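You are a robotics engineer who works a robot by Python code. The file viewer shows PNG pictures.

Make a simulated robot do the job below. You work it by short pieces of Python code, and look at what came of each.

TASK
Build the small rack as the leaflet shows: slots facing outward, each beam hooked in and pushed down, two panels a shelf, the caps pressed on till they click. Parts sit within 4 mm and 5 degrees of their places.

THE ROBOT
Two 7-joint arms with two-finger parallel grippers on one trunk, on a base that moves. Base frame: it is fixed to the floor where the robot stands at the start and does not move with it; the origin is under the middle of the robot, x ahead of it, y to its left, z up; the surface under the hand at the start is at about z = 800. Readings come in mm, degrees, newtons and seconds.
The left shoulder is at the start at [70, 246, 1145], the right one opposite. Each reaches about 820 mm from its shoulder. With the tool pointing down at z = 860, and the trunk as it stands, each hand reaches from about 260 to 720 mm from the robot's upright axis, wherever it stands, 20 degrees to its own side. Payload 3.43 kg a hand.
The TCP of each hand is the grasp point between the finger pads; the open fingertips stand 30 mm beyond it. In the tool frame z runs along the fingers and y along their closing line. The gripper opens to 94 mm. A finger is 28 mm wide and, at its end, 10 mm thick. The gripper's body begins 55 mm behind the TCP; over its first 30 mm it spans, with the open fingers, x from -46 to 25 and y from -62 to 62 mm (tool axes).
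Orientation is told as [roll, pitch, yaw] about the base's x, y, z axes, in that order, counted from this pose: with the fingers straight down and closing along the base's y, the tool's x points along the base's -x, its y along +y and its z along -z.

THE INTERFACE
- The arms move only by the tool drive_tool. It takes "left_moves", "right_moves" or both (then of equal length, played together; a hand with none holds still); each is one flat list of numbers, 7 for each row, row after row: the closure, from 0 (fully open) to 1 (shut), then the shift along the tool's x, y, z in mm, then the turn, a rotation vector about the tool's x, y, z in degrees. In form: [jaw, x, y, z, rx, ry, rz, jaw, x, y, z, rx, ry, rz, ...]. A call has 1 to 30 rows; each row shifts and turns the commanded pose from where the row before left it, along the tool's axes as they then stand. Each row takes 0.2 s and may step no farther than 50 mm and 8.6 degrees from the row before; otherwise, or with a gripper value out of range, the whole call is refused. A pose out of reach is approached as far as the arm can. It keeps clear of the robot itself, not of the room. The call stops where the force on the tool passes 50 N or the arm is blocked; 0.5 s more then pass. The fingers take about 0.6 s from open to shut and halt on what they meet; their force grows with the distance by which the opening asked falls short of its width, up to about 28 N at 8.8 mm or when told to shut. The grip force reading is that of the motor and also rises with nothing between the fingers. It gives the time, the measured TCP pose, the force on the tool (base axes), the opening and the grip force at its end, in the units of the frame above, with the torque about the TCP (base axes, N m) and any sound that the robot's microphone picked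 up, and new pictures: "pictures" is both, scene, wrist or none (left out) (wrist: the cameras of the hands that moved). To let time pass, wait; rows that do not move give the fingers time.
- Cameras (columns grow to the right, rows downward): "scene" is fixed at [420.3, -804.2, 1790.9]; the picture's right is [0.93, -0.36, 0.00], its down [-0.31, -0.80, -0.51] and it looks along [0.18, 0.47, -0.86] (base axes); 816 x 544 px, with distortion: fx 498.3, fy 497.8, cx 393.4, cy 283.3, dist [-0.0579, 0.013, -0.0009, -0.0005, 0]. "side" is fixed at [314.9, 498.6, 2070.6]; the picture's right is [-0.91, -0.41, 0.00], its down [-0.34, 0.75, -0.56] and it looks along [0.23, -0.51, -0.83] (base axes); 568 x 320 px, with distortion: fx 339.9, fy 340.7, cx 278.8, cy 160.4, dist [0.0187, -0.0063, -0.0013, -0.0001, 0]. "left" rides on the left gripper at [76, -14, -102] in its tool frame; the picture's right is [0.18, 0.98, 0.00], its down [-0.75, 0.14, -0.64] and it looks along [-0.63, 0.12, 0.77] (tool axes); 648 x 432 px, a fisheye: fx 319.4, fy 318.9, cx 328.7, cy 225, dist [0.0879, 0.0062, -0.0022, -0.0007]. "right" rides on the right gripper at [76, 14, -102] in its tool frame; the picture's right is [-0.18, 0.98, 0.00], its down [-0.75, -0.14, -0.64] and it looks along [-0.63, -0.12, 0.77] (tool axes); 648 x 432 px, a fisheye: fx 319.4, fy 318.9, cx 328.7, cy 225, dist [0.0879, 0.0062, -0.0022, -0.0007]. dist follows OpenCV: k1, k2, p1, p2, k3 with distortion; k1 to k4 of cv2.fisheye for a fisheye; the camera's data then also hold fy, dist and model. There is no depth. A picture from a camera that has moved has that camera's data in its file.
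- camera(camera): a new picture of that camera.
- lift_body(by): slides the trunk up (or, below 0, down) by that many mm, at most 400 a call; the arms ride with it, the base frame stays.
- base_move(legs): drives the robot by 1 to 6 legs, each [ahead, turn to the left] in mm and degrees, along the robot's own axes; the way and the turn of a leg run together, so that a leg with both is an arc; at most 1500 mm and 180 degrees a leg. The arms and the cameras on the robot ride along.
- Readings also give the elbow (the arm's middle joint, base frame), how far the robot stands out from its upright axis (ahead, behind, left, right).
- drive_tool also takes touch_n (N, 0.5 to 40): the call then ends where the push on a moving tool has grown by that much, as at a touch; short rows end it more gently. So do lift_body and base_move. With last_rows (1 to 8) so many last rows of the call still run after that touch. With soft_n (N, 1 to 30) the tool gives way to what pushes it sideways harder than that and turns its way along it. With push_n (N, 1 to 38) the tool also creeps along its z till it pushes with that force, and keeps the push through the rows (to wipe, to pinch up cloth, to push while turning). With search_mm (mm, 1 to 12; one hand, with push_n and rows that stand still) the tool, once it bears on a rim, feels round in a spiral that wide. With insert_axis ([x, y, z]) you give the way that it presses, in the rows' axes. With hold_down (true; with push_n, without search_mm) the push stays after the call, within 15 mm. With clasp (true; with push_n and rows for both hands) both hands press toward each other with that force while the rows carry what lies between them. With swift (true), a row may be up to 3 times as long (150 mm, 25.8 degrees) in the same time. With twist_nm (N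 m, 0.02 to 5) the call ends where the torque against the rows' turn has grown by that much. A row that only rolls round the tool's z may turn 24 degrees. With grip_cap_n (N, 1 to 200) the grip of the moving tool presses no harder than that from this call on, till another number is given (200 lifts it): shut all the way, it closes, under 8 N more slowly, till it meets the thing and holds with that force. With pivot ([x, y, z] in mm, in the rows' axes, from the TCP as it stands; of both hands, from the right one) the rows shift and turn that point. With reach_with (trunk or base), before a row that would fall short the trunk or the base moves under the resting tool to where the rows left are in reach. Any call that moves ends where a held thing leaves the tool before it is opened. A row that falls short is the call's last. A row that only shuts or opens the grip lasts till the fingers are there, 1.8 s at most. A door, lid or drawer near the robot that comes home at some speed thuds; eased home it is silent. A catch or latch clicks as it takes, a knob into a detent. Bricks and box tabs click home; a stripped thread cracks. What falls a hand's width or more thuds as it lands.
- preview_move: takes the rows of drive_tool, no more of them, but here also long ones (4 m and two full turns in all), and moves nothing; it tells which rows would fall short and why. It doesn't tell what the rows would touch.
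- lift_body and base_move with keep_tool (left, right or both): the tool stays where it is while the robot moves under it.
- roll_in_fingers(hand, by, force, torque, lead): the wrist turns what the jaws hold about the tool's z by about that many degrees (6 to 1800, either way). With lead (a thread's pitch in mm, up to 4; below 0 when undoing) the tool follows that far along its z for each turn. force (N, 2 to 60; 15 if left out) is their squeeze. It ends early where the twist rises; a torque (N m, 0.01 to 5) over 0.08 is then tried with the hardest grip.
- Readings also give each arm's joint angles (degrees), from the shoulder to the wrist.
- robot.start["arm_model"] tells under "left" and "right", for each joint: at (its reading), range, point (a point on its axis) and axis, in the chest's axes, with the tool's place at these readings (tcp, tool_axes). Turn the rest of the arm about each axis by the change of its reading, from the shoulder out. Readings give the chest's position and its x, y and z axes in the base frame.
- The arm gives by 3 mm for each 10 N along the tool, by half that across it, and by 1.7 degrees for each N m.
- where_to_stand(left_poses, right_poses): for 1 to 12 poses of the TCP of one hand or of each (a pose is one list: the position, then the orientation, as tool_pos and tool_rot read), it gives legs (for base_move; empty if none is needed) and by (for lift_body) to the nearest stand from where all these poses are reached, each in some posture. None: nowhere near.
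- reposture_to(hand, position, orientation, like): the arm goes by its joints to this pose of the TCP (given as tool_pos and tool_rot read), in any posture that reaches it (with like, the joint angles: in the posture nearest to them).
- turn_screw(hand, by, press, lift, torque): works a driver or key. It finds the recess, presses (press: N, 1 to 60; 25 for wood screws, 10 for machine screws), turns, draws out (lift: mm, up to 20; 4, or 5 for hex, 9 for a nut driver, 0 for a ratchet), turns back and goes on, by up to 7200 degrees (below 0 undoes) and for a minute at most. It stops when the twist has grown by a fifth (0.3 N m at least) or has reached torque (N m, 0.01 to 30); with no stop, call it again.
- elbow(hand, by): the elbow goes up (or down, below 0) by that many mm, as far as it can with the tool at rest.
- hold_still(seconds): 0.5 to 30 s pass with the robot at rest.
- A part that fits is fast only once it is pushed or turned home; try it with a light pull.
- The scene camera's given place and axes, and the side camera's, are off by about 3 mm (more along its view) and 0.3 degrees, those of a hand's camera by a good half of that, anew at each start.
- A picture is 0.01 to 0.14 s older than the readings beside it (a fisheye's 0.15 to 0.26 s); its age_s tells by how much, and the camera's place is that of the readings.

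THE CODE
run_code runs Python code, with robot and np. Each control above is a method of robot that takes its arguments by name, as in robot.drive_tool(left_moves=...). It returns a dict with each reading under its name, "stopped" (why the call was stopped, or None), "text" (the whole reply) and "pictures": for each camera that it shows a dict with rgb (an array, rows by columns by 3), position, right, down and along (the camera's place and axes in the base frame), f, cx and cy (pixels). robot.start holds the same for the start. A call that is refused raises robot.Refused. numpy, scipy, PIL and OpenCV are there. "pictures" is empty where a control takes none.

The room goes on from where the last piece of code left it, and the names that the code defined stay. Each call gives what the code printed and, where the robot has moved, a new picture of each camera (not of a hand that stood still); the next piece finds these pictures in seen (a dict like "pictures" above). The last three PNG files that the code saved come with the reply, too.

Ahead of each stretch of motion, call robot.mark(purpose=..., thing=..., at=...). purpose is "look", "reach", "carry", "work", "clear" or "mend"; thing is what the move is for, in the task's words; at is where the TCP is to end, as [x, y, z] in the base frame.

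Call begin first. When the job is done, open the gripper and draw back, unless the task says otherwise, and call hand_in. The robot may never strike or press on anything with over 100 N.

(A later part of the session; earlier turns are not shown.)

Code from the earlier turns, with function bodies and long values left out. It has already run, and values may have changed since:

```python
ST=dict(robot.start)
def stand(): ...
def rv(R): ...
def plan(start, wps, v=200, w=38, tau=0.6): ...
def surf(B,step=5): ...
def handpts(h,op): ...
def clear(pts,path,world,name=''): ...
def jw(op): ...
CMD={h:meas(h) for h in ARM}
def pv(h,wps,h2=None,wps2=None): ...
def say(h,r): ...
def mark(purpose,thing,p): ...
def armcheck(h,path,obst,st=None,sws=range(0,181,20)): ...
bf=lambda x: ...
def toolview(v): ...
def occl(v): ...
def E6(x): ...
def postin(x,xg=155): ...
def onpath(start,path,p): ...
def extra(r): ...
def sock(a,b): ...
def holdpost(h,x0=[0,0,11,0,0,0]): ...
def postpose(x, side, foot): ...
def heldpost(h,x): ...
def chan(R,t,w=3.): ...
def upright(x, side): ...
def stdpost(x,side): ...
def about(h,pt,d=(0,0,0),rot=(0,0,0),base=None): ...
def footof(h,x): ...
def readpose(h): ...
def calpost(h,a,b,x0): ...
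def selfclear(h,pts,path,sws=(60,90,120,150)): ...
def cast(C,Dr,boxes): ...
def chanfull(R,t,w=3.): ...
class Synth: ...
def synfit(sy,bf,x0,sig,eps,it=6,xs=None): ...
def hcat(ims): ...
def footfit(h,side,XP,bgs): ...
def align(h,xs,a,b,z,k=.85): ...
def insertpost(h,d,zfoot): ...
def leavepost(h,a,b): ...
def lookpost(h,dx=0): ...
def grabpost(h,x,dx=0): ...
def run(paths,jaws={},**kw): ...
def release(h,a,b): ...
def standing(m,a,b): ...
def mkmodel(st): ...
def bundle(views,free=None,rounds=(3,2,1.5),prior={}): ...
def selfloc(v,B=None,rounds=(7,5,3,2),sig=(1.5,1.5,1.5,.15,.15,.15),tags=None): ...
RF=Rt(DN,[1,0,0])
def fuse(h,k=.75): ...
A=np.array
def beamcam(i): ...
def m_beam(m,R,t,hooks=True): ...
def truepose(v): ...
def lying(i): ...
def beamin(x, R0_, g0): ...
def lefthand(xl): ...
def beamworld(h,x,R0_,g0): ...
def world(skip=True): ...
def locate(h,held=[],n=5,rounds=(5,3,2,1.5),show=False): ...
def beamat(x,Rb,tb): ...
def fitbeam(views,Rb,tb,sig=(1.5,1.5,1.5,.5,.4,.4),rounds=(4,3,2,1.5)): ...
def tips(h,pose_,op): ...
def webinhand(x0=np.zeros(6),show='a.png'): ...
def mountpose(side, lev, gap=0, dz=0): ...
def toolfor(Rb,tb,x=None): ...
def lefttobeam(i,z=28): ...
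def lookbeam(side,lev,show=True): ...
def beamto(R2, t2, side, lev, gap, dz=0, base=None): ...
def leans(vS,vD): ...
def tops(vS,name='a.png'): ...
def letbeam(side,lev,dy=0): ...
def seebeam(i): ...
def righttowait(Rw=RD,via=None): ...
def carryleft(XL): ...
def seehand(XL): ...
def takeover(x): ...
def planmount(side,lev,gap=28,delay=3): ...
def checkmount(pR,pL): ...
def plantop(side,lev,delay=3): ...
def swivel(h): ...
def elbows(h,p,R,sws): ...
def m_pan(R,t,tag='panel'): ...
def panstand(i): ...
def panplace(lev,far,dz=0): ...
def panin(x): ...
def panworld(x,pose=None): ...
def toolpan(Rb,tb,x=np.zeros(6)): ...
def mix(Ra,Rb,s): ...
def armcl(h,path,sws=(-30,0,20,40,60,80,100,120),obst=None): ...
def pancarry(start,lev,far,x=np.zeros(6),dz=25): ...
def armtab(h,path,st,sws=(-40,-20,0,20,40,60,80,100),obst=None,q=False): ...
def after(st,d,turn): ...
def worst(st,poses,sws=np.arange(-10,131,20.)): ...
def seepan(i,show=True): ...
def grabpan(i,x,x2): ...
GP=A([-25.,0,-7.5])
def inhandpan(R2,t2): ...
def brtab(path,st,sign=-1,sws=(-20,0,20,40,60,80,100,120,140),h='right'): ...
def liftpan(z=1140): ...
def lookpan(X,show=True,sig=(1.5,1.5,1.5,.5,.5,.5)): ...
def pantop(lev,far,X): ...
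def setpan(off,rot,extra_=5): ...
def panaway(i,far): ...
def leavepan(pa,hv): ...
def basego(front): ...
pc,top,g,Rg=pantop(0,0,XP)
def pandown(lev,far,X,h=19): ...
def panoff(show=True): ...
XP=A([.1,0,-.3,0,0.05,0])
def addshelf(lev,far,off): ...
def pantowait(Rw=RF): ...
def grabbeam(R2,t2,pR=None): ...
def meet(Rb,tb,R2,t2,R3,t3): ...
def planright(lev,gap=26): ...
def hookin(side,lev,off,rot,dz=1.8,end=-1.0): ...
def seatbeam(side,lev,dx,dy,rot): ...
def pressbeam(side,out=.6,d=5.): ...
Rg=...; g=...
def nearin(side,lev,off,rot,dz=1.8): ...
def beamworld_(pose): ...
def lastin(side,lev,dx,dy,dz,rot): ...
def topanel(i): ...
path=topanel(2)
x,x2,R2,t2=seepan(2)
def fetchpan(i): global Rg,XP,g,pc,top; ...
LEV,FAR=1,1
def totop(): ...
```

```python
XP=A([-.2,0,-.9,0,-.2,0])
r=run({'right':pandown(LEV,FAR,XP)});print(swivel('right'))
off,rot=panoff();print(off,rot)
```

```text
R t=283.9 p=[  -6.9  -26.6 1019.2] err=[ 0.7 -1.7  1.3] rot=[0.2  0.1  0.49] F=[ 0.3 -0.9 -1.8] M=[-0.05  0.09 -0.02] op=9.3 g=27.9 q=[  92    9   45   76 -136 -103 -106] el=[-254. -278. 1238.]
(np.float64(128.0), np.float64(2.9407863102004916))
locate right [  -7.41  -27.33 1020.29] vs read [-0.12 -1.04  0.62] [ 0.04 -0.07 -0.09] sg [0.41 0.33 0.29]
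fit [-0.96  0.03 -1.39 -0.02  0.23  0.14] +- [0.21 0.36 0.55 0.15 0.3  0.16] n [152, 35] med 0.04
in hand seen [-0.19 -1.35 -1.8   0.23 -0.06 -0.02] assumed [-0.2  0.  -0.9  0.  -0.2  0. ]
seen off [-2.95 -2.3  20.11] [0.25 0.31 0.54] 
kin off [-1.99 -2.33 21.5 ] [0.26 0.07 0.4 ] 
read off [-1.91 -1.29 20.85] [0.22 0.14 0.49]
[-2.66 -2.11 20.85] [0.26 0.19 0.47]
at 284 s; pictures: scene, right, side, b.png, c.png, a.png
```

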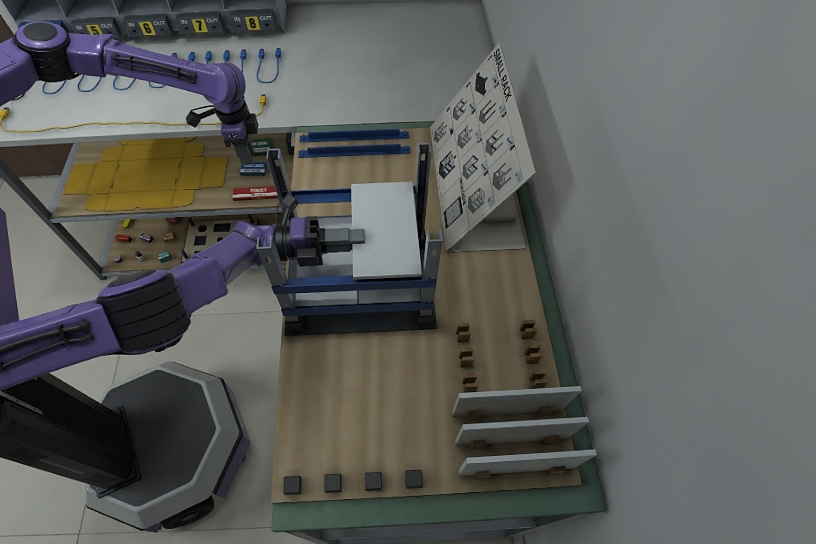

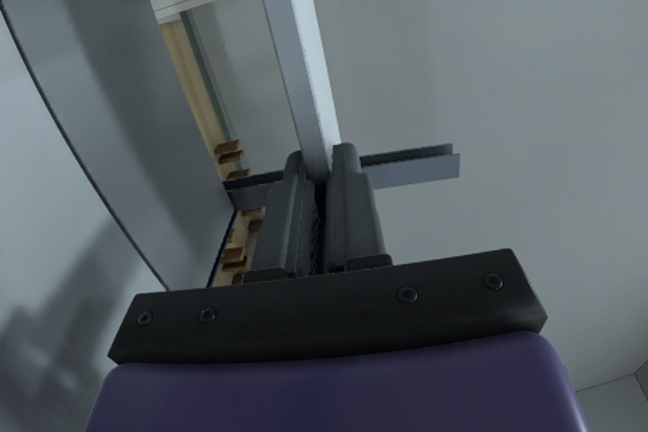

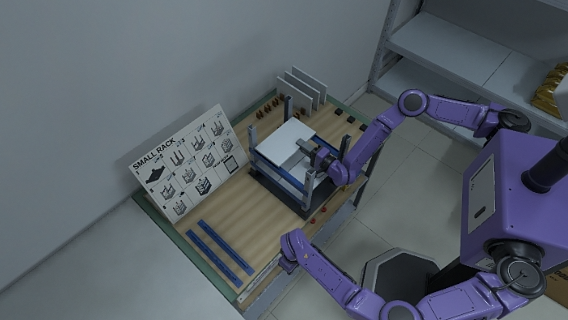

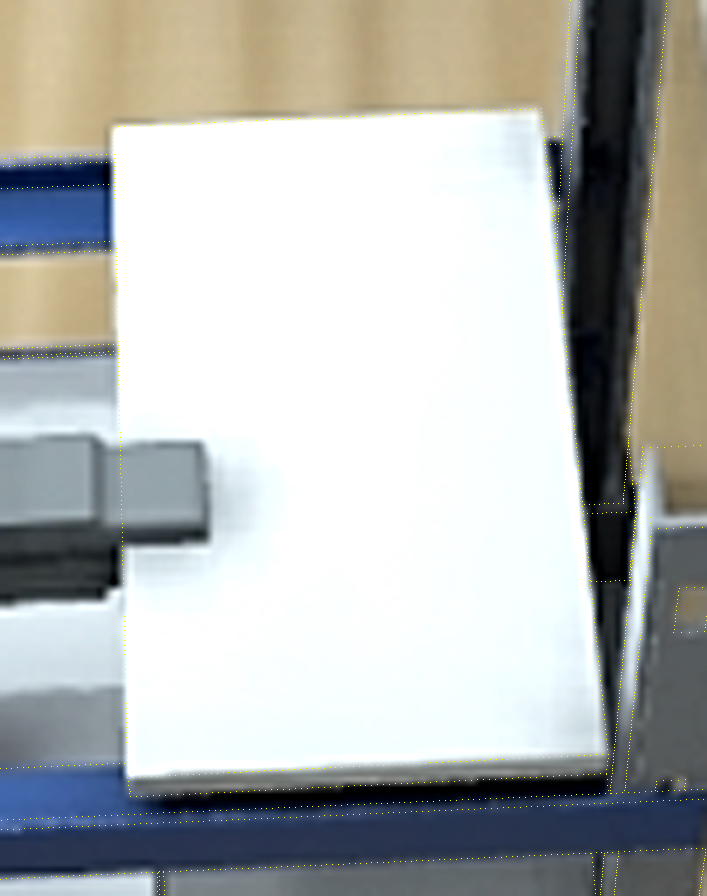

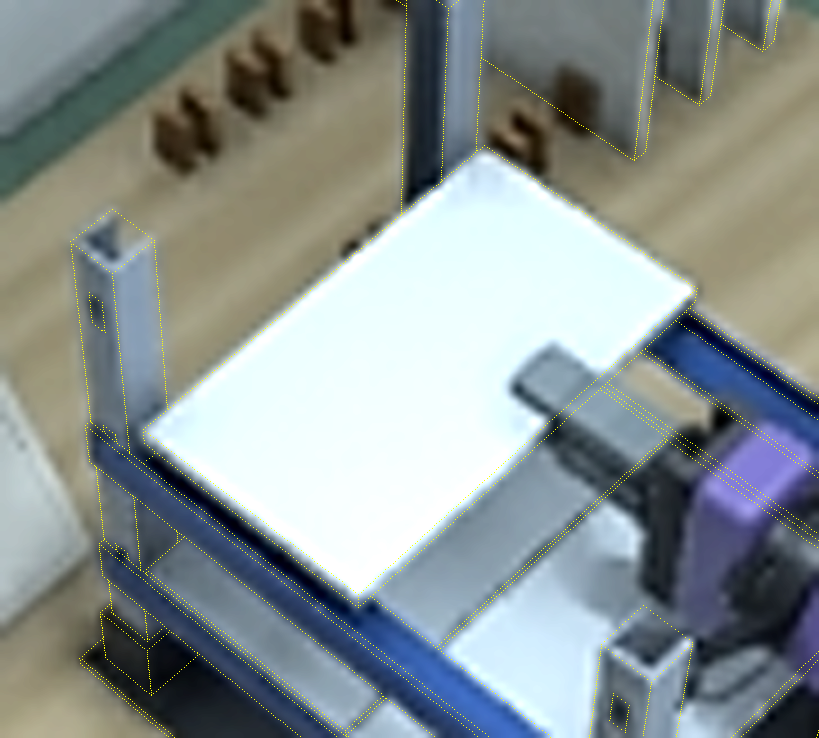

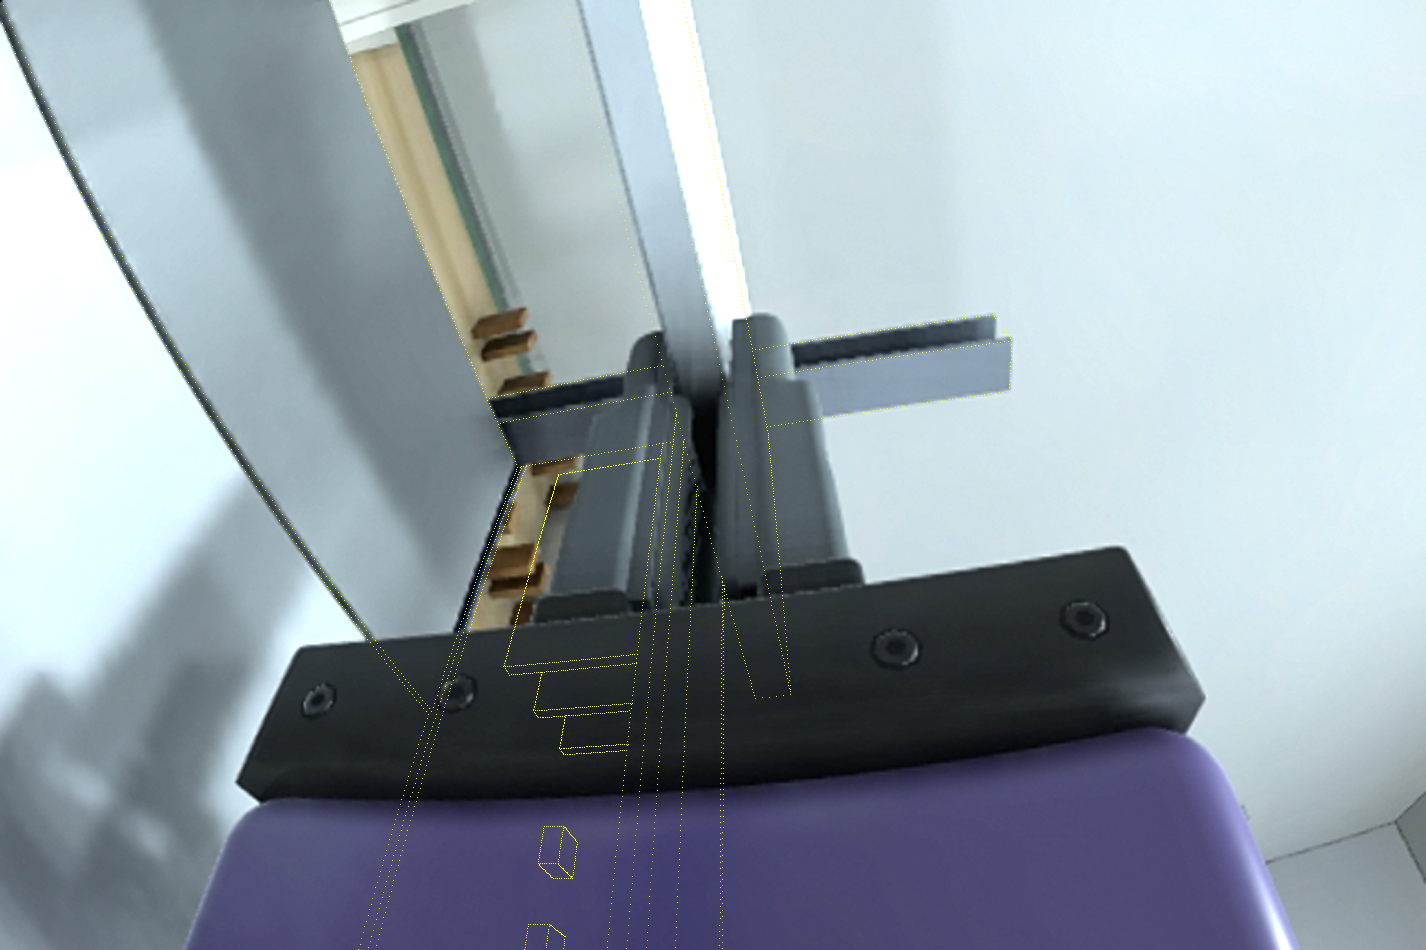

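```python
def finishpan(off,rot,dx=.6):
    o=A(off)+[dx,np.radians(rot[2])*62+.8,0]
    r=setpan(o,A(rot)*[.7,.7,.9]);off,rot=panoff();print(off,rot);return off,rot
off,rot=finishpan(off,rot,.3)
```

```text
R t=286.3 p=[ -5.1 -23.6 999.3] err=[0.1 2.4 0. ] rot=[ 0.01 -0.04 -0.09] F=[ 0.1 -0.1 -1.1] M=[-0.05  0.1   0.01] op=9.3 g=27.4 q=[  88    7   45   71 -138 -102 -105] el=[-258. -270. 1218.]
   >> stopped in row 9 (right hand): the force on the tool changed by as much as was asked; the commanded pose now lies on the row's line, as far along as the tool got
sank 19.336037081576706 expected 20.85220869776018
locate right [ -5.2  -24.79 999.12] vs read [ 0.3  -0.98 -1.22] [ 0.13  0.07 -0.03] sg [0.4  0.33 0.32]
fit [-0.52  0.   -0.17 -0.03  0.03  0.04] +- [0.21 1.   0.9  0.37 0.36 0.19] n [65, 24] med 0.03
in hand seen [-0.2  -0.15 -1.4   0.03 -0.16 -0.03] assumed [-0.2  0.  -0.9  0.  -0.2  0. ]
seen off [-0.09  0.15  0.17] [ 0.23 -0.05 -0.05] 
kin off [0.42 0.15 0.34] [ 0.27 -0.08 -0.09] 
read off [0.11 1.13 1.51] [ 0.13 -0.14 -0.06]
[0.03 0.35 0.58] [ 0.25 -0.06 -0.07]
at 286 s; pictures: scene, right, side, b.png, c.png, a.png
```

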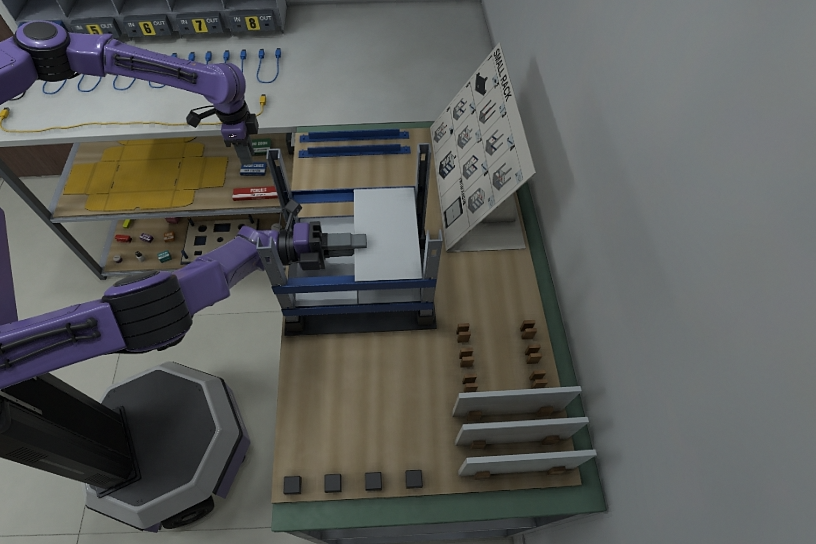

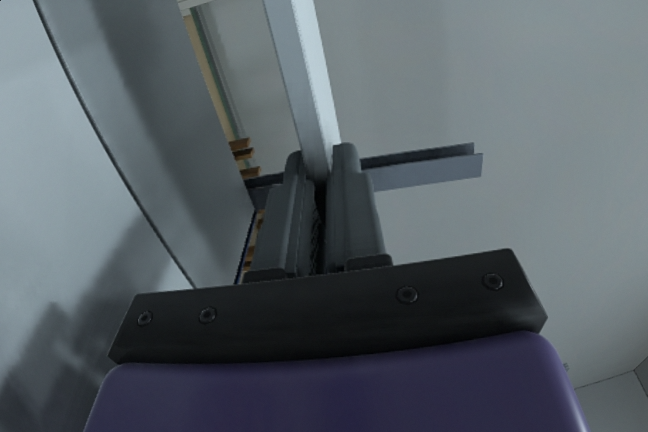

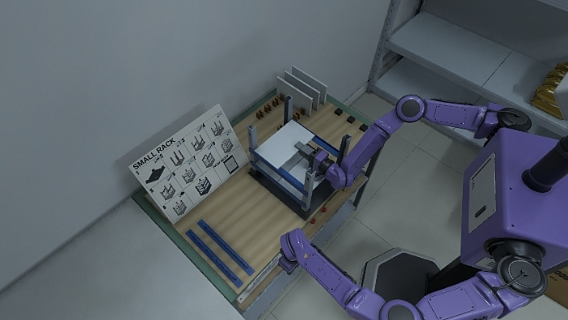

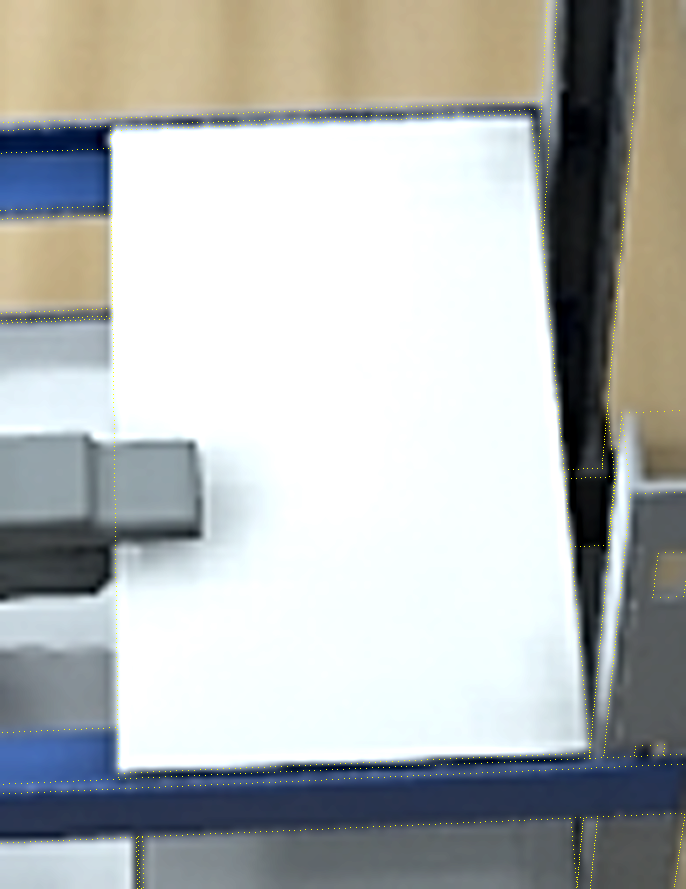

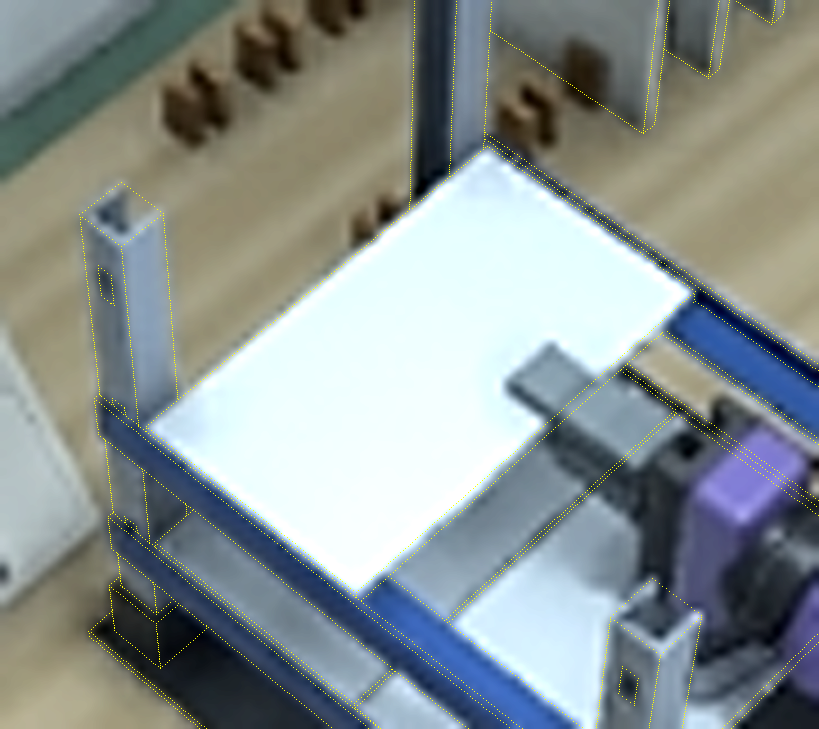

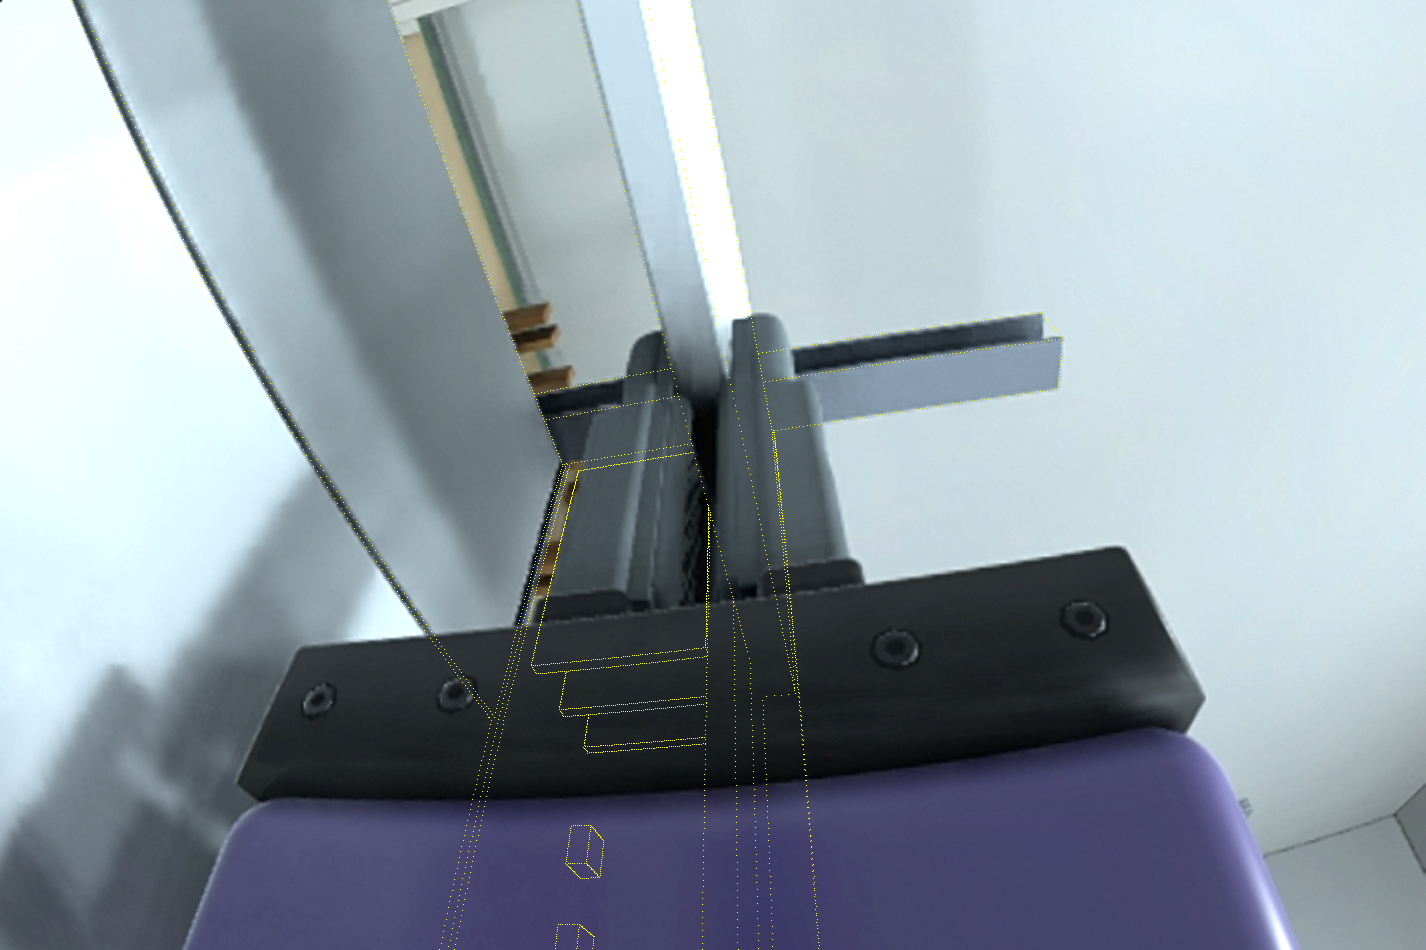

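```python
addshelf(LEV,FAR,off)
def panaway(i,far):
    p,R=CMD['right'];g,Rg=toolpan(*panstand(i));bx=stand()[0];d=(-486-bx)/np.cos(np.radians(24.4));hv=g+[0,0,48]-d*A([np.cos(np.radians(24.4)),np.sin(np.radians(24.4)),0])
    w=[(p+[-42,-3,0],R,90),(A([p[0]-42,-29,1155.]),R),(A([max(p[0]-20,-70),-110,1203.]),mix(RF,R,.72)),(A([30,(hv[1]-130)/2,1180.]),mix(RF,R,.3)),(hv+[0,0,70],Rg),(hv,Rg,150)]
    return plan(CMD['right'],w,v=220,w=40,tau=.5),hv
pa,hv=panaway(3,1);print(len(pa),hv);clear(handpts('right',24),pa,world(),'hand');pv('right',pa[:30]);print([p.round(1) for p,R in pa[:5]])
```

```text
26 [  57.3  -407.59  988.82]
clear hand 26 {'standing': (7.0, 1, [107.0, 6.0, -114.0]), 'mledge': (13.8, 0, [107.0, 6.0, -114.0]), 'shelf': (6.8, 1, [14.0, -12.0, 30.0])}
preview right every row is in reach
[array([ -9. , -25.1, 999.1]), array([-19.8, -25.8, 999.1]), array([ -35.1,  -27. , 1002.6]), array([ -44.6,  -27.8, 1022.2]), array([ -47.2,  -28.3, 1058.9])]
at 286 s; pictures: scene, side
```

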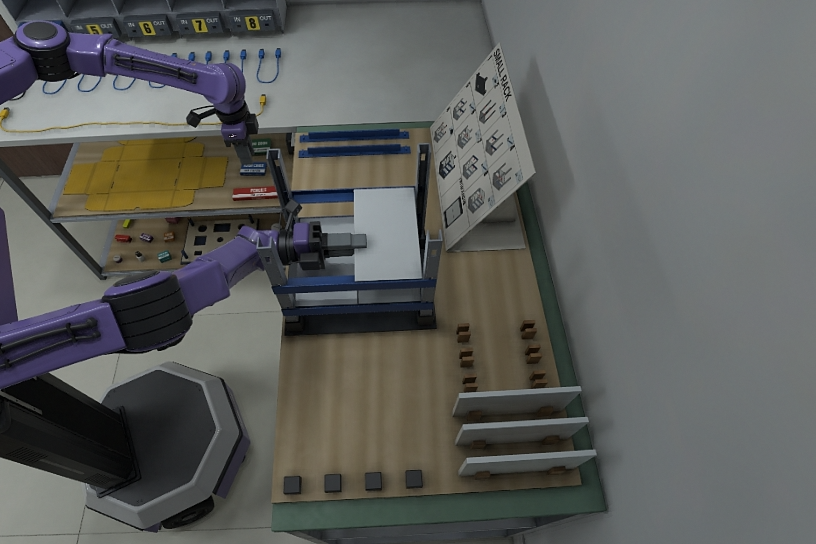

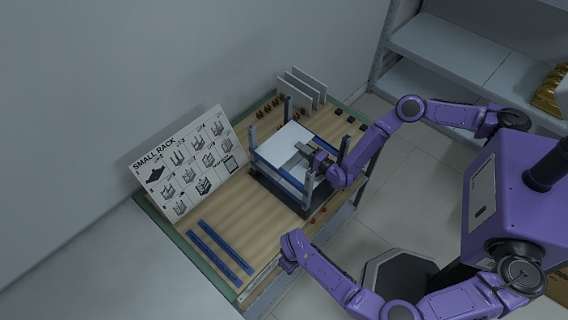

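```python
r=leavepan(pa,hv);print(swivel('right'))
if not r['stopped']:
    mark('reach','panel',toolpan(*panstand(3))[0]);basego(True)
    x,x2,R2,t2=seepan(3)
```

```text
R t=286.9 p=[ -6.  -24.8 999.2] err=[-0.7 -0.   0.1] rot=[-0.17 -0.02 -0.03] F=[-0.3 -0.2 -0.5] M=[-0.03 -0.02 -0.02] op=24.1 g=0.2 q=[  88    7   45   71 -138 -102 -105] el=[-258. -270. 1218.]
   >> left_mean force: [-0.03, -0.24, 0.03]
   >> right_mean force: [-0.08, -0.01, -0.54]
R t=292.6 p=[  56.9 -408.4  991.4] err=[-0.4 -0.8  2.6] rot=[-0.4  -0.1  -0.07] F=[-0.3  0.1  0.4] M=[-0.02  0.03 -0.02] op=32.6 g=0.0 q=[  88   54   78   51  -54  -95 -131] el=[-262. -497. 1238.]
(np.float64(100.0), np.float64(3.588655084268981))
R t=294.4 p=[ 264.7 -310.   992.2] err=[ 0.1  0.4 -0.8] rot=[-0.02  0.03  0.05] F=[ 0.2 -0.7 -0.3] M=[ 0.   -0.04  0.02] op=32.6 g=0.0 q=[  88   54   78   51  -54  -95 -131] el=[ -52. -397. 1240.]
leg 226.56495642604202 0.3564544646981993 stand [-486.5  -83.1   24.4 1250.4] None
locate right [ 266.5  -309.43  989.68] vs read [ 1.83  0.97 -3.35] [-0.15  0.06 -0.06] sg [0.2  0.3  0.18]
fit [-0.76  0.34 -0.06 -0.11  0.    0.43] +- [0.36 0.06 0.29 0.07 0.05 0.08] n [201] med 0.07
fit [ 0.27  0.65  0.    0.04  0.   -0.3 ] +- [0.45 0.38 0.1  0.18 0.05 0.23] n [83] med 0.05
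at 294 s; pictures: scene, right, left, side, a.png
```

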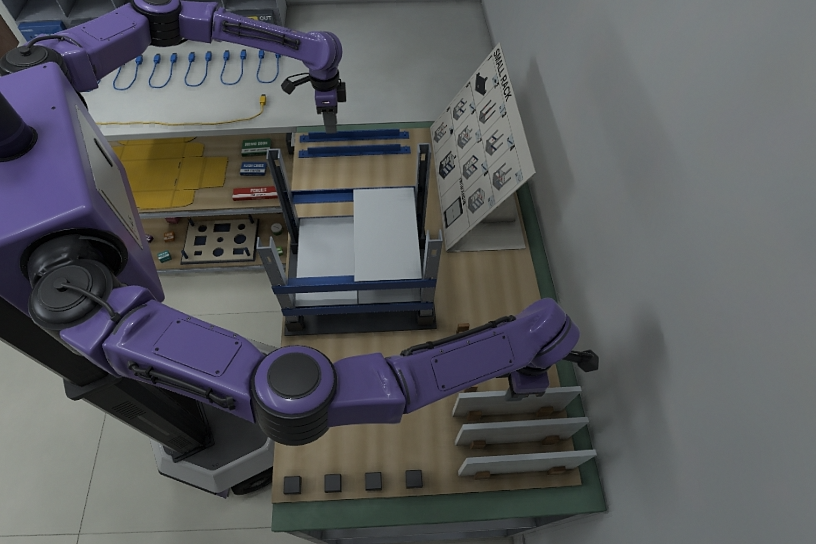

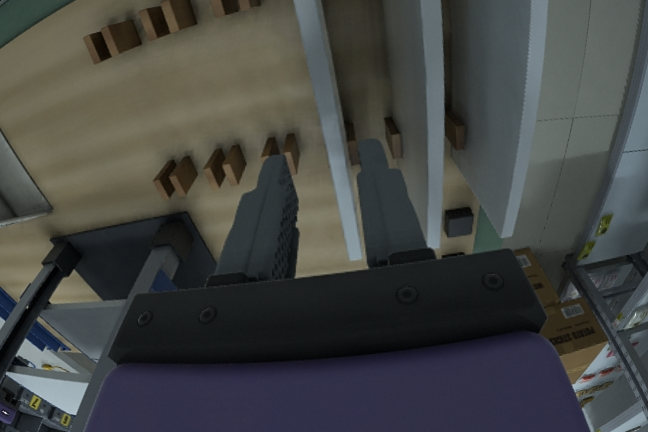

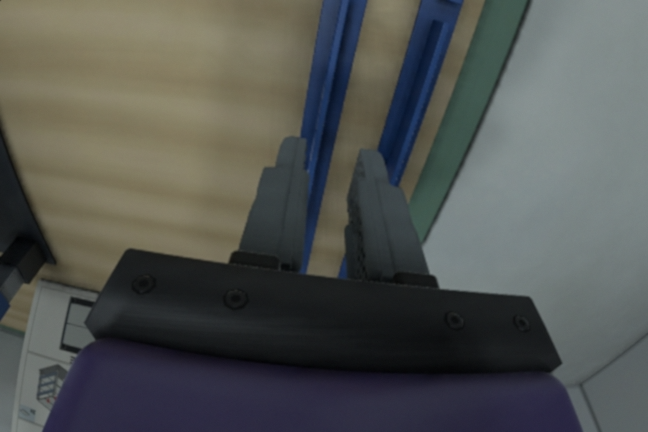

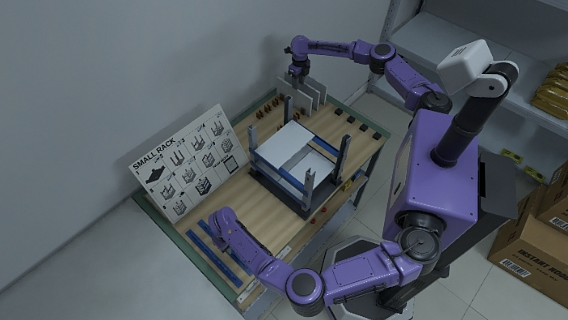

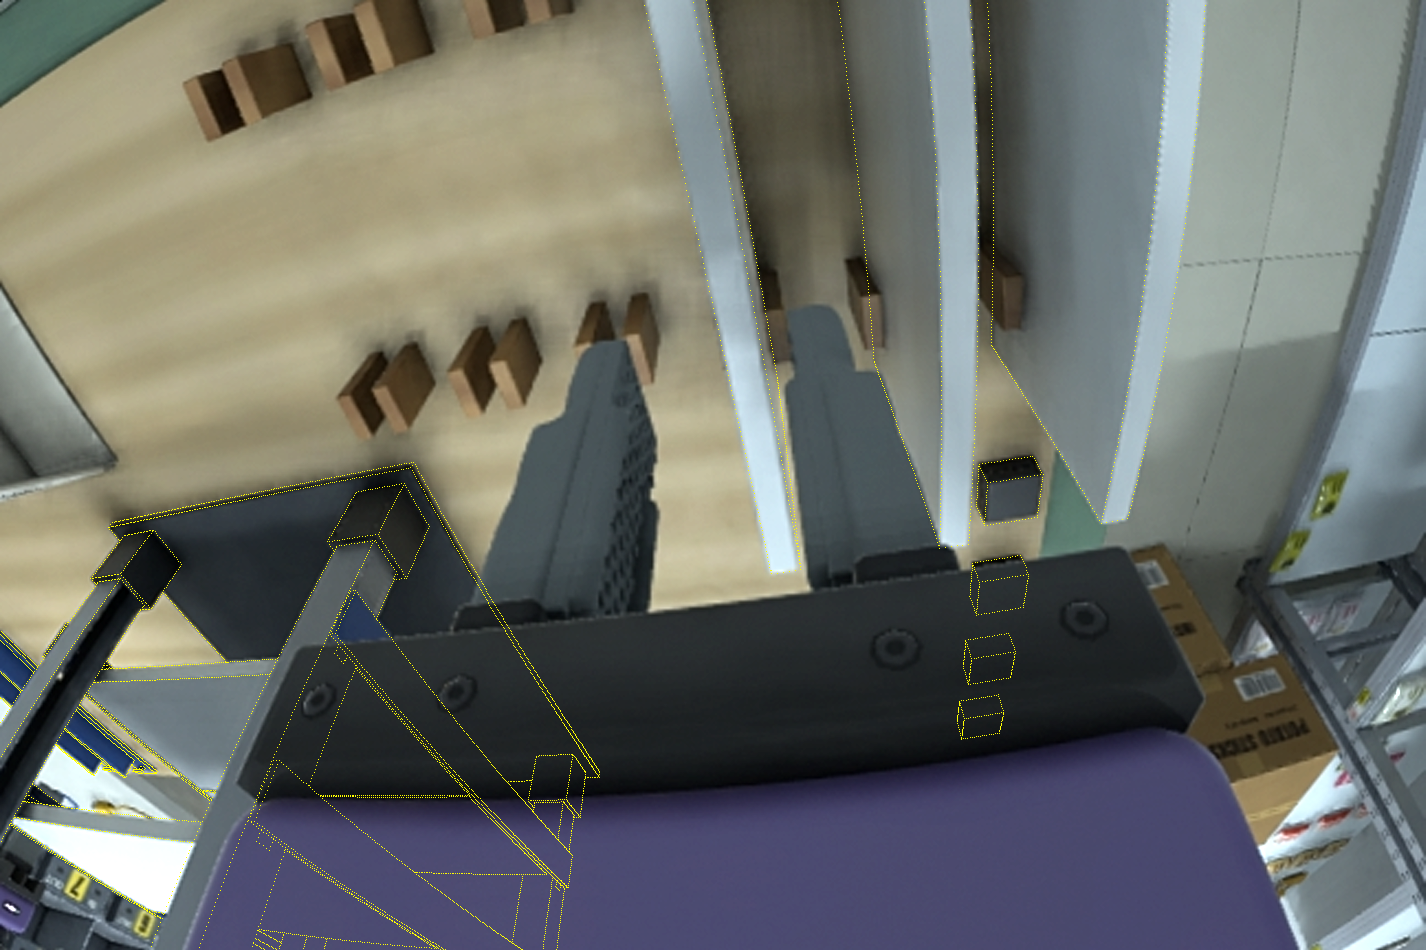

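```python
x[5]=(x[5]+x2[5])/2
LEV,FAR=1,0
fetchpan(3)
```

```text
R t=296.5 p=[ 263.5 -314.6  941.8] err=[ 0.3 -0.6  1. ] rot=[ 0.01 -0.1   0.16] F=[-1.3 -0.3 -0.5] M=[ 0.04 -0.04 -0.03] op=9.8 g=28.7 q=[  84   53   77   48  -55  -88 -135] el=[ -50. -391. 1219.]
   >> left_mean force: [0.03, 0.21, -0.14]
   >> right_mean force: [-0.01, -0.18, 0.32]
locate right [ 262.48 -314.64  940.58] vs read [-1.45  0.4  -2.06] [-0.11 -0.05 -0.08] sg [0.18 0.28 0.2 ]
in hand [ 0.72 -0.65 -0.24  0.14 -0.18  0.07]
R t=298.9 p=[ 259.  -315.7 1142.2] err=[ 1.5 -1.1  2.2] rot=[ 0.15  0.48 -0.01] F=[ 0.3  0.6 -0.6] M=[-0.02  0.02 -0.02] op=9.7 g=28.0 q=[ 104   56   80   54  -45 -119 -118] el=[ -63. -409. 1295.]
R t=300.8 p=[  56.1 -410.2 1140.2] err=[ 0.3 -0.  -0.5] rot=[-0.07  0.11 -0.02] F=[ 0.3  0.9 -1.7] M=[-0.    0.06  0.  ] op=9.7 g=27.9 q=[ 104   56   80   54  -45 -119 -118] el=[-269. -501. 1290.]
leg -231.24045096746443 0.09762058564235687 stand [-684.4 -173.6   24.1 1251.7] None
clear panel 20 {}
clear hand 20 {'standing': (19.8, 14, [-25.0, -62.0, -55.0])}
[-122.05  -25.46 1155.  ] [-132.05  -25.46  998.9 ] 20
clear hand down 9 {}
preview right every row is in reach
at 301 s; pictures: scene, right, left, side
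```

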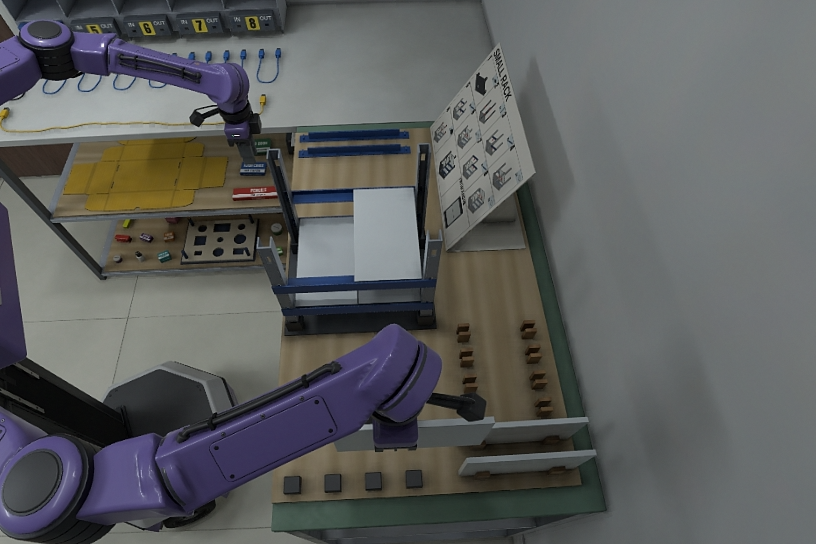

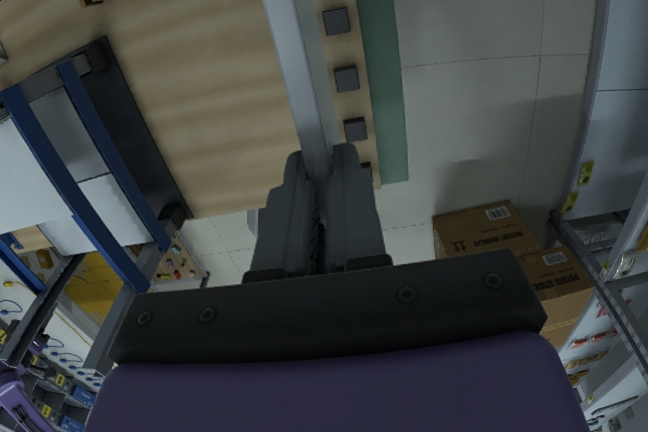

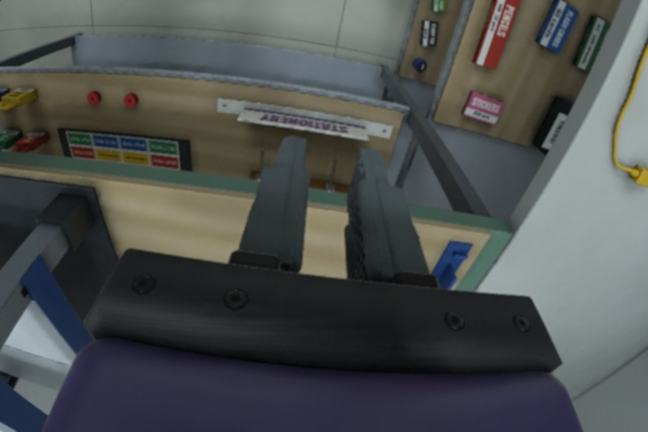

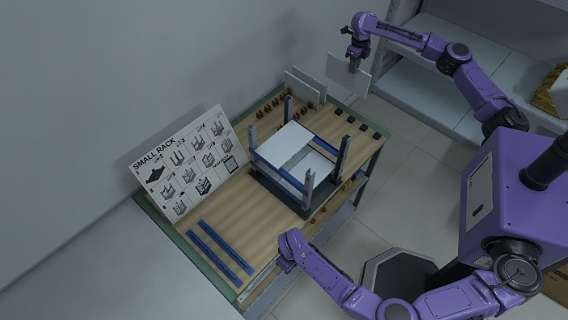

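```python
Xs,o=totop()
if o[0]>4 and abs(o[1])<8 and np.abs(Xs-XP)[:3].max()<3:
    XP[[0,2,4]]=(XP[[0,2,4]]+Xs[[0,2,4]])/2
    r=run({'right':pandown(LEV,FAR,XP)});print(swivel('right'))
    off,rot=panoff();print(off,rot)
```

```text
R t=305.1 p=[-125.4  -26.  1155.4] err=[-3.4 -0.5  0.4] rot=[ 0.3 -0.1  0.2] F=[ 0.2  0.5 -1.4] M=[-0.03  0.13  0.01] op=9.7 g=27.6 q=[ 108   16   58  109 -111 -135  -97] el=[-249. -312. 1319.]
(np.float64(118.0), np.float64(3.9675317005269384))
locate right [-125.9   -26.32 1157.56] vs read [-0.23 -0.21  1.21] [-0.06 -0.01 -0.16] sg [0.27 0.34 0.28]
fit [-0.53 -0.7  -1.18  0.06  0.02  0.2 ] +- [0.26 0.36 0.47 0.14 0.34 0.18] n [125, 39] med 0.05
in hand seen [-0.01 -1.2  -0.68  0.02  0.02  0.06] assumed [ 0.72  0.   -0.24  0.   -0.18  0.  ]
off [  5.58  -1.55 157.59] [ 0.26 -0.13  0.29] tool off [-3.85 -0.86  2.56]
R t=307.6 p=[-127.2  -25.1 1016.9] err=[ 1.6  0.  -1. ] rot=[-0.4  0.2  0.1] F=[-0.3 -0.5 -1.5] M=[-0.02  0.1  -0.01] op=9.7 g=28.2 q=[  91    8   49   96 -118 -135  -87] el=[-249. -272. 1235.]
(np.float64(118.0), np.float64(1.8403438172247206))
locate right [-126.59  -26.16 1017.23] vs read [ 0.63 -0.99  0.05] [ 0.13  0.11 -0.16] sg [0.34 0.34 0.28]
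fit [-0.76 -0.33 -1.14 -0.14  0.04  0.23] +- [0.17 0.36 0.53 0.16 0.31 0.14] n [172, 36] med 0.04
in hand seen [-0.   -1.08 -1.11  0.04  0.14 -0.14] assumed [ 0.35  0.   -0.46  0.   -0.08  0.  ]
seen off [ 4.5  -1.4  17.06] [-0.37  0.27  0.18] 
kin off [ 5.26 -1.07 18.2 ] [-0.23  0.23 -0.05] 
read off [ 4.55 -0.06 18.11] [-0.36  0.12  0.11]
[ 4.65 -1.02 17.78] [-0.3   0.25  0.07]
at 308 s; pictures: scene, right, side, b.png, c.png, a.png
```

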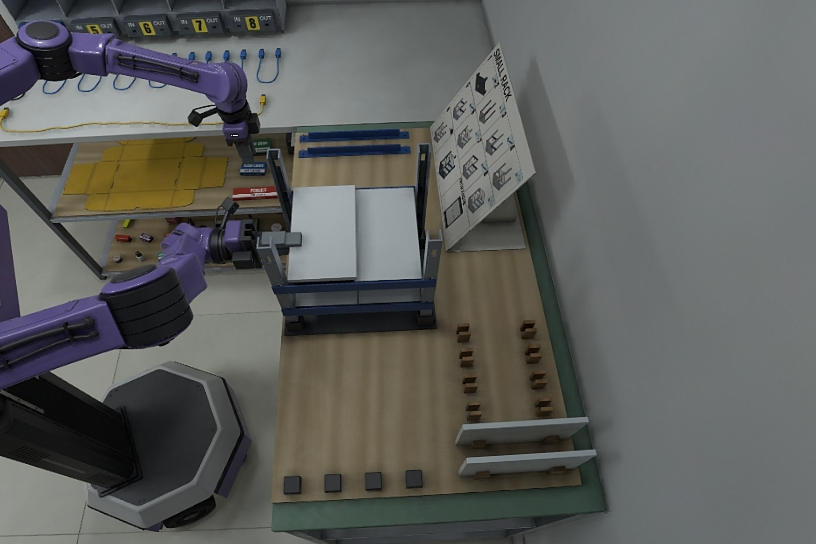

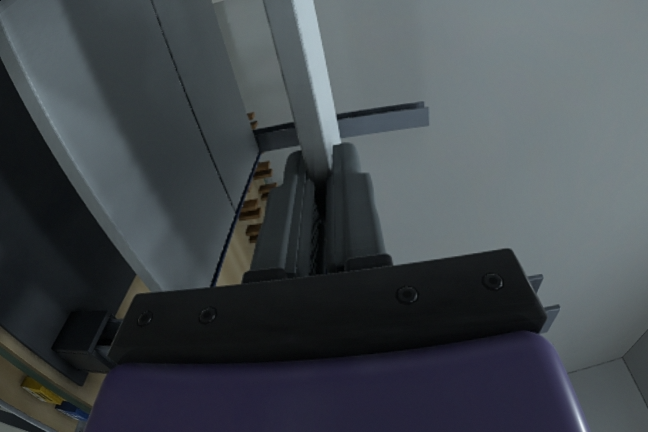

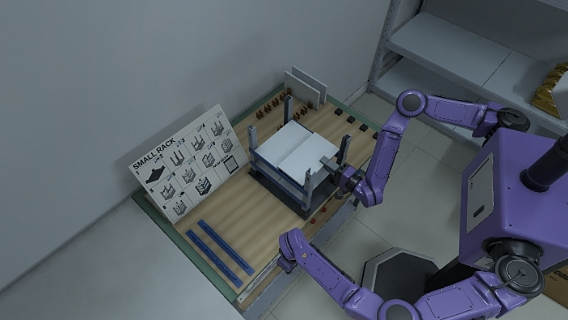

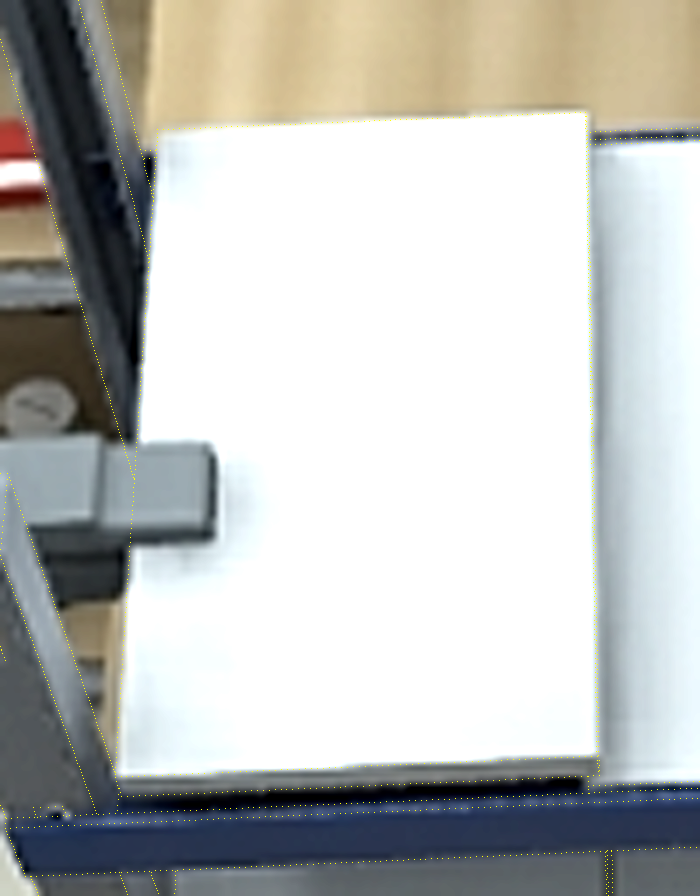

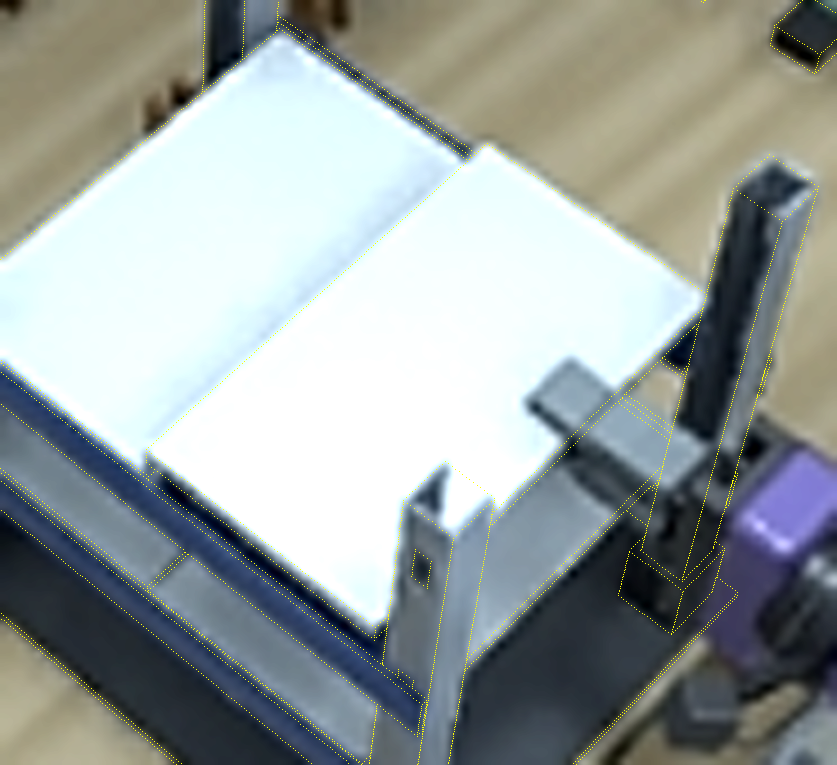

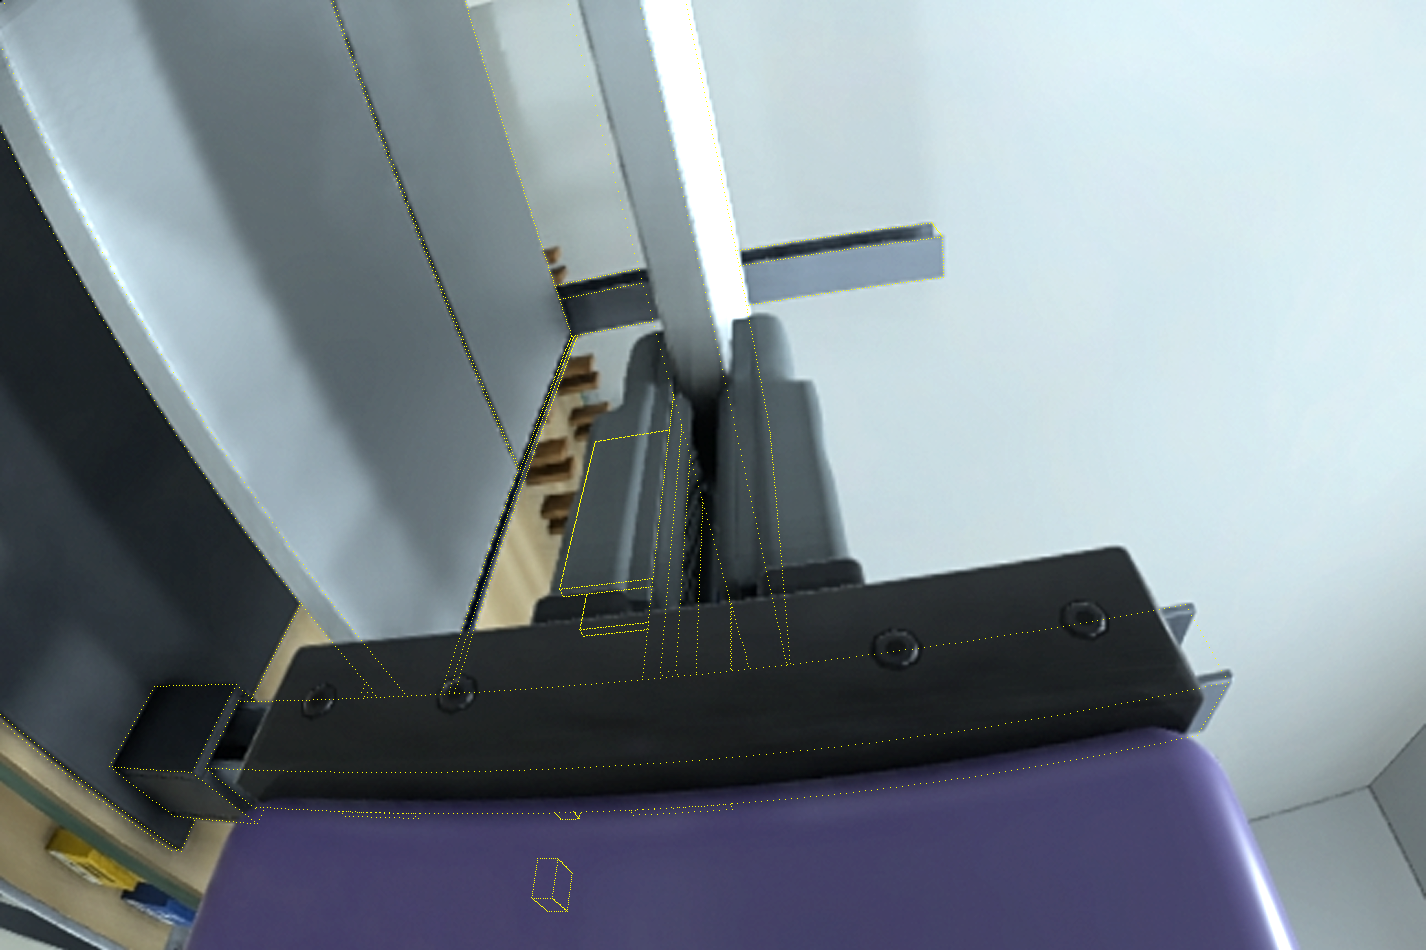

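```python
off,rot=finishpan(off,rot,1.3)
```

```text
R t=310.0 p=[-133.7  -25.6  999.4] err=[-1.1  0.4  0. ] rot=[-0.08 -0.45  0.21] F=[0.1 0.7 2.5] M=[-0.06  0.04  0.  ] op=9.7 g=27.6 q=[  89    7   48   94 -117 -137  -84] el=[-255. -264. 1226.]
   >> stopped in row 10 (right hand): the force on the tool changed by as much as was asked; the commanded pose now lies on the row's line, as far along as the tool got
sank 17.26672314068287 expected 17.77565872580263
locate right [-133.27  -27.08  998.93] vs read [ 0.99 -0.98 -0.98] [ 0.15 -0.03 -0.11] sg [0.28 0.32 0.18]
fit [-0.83  0.    0.19 -0.02 -0.01 -0.09] +- [0.39 1.   1.17 0.39 0.4  0.25] n [20, 0] med 0.06
in hand seen [ 0.37  0.2  -1.33 -0.01 -0.17 -0.02] assumed [ 0.35  0.   -0.46  0.   -0.08  0.  ]
seen off [-2.31 -1.98  0.31] [ 0.08 -0.41 -0.02] 
kin off [-1.47 -1.98  0.13] [ 0.1  -0.4   0.06] 
read off [-2.52 -0.99  1.04] [-0.05 -0.37  0.18]
[-2.16 -1.78  0.42] [ 0.09 -0.41  0.02]
at 310 s; pictures: scene, right, side, b.png, c.png, a.png
```

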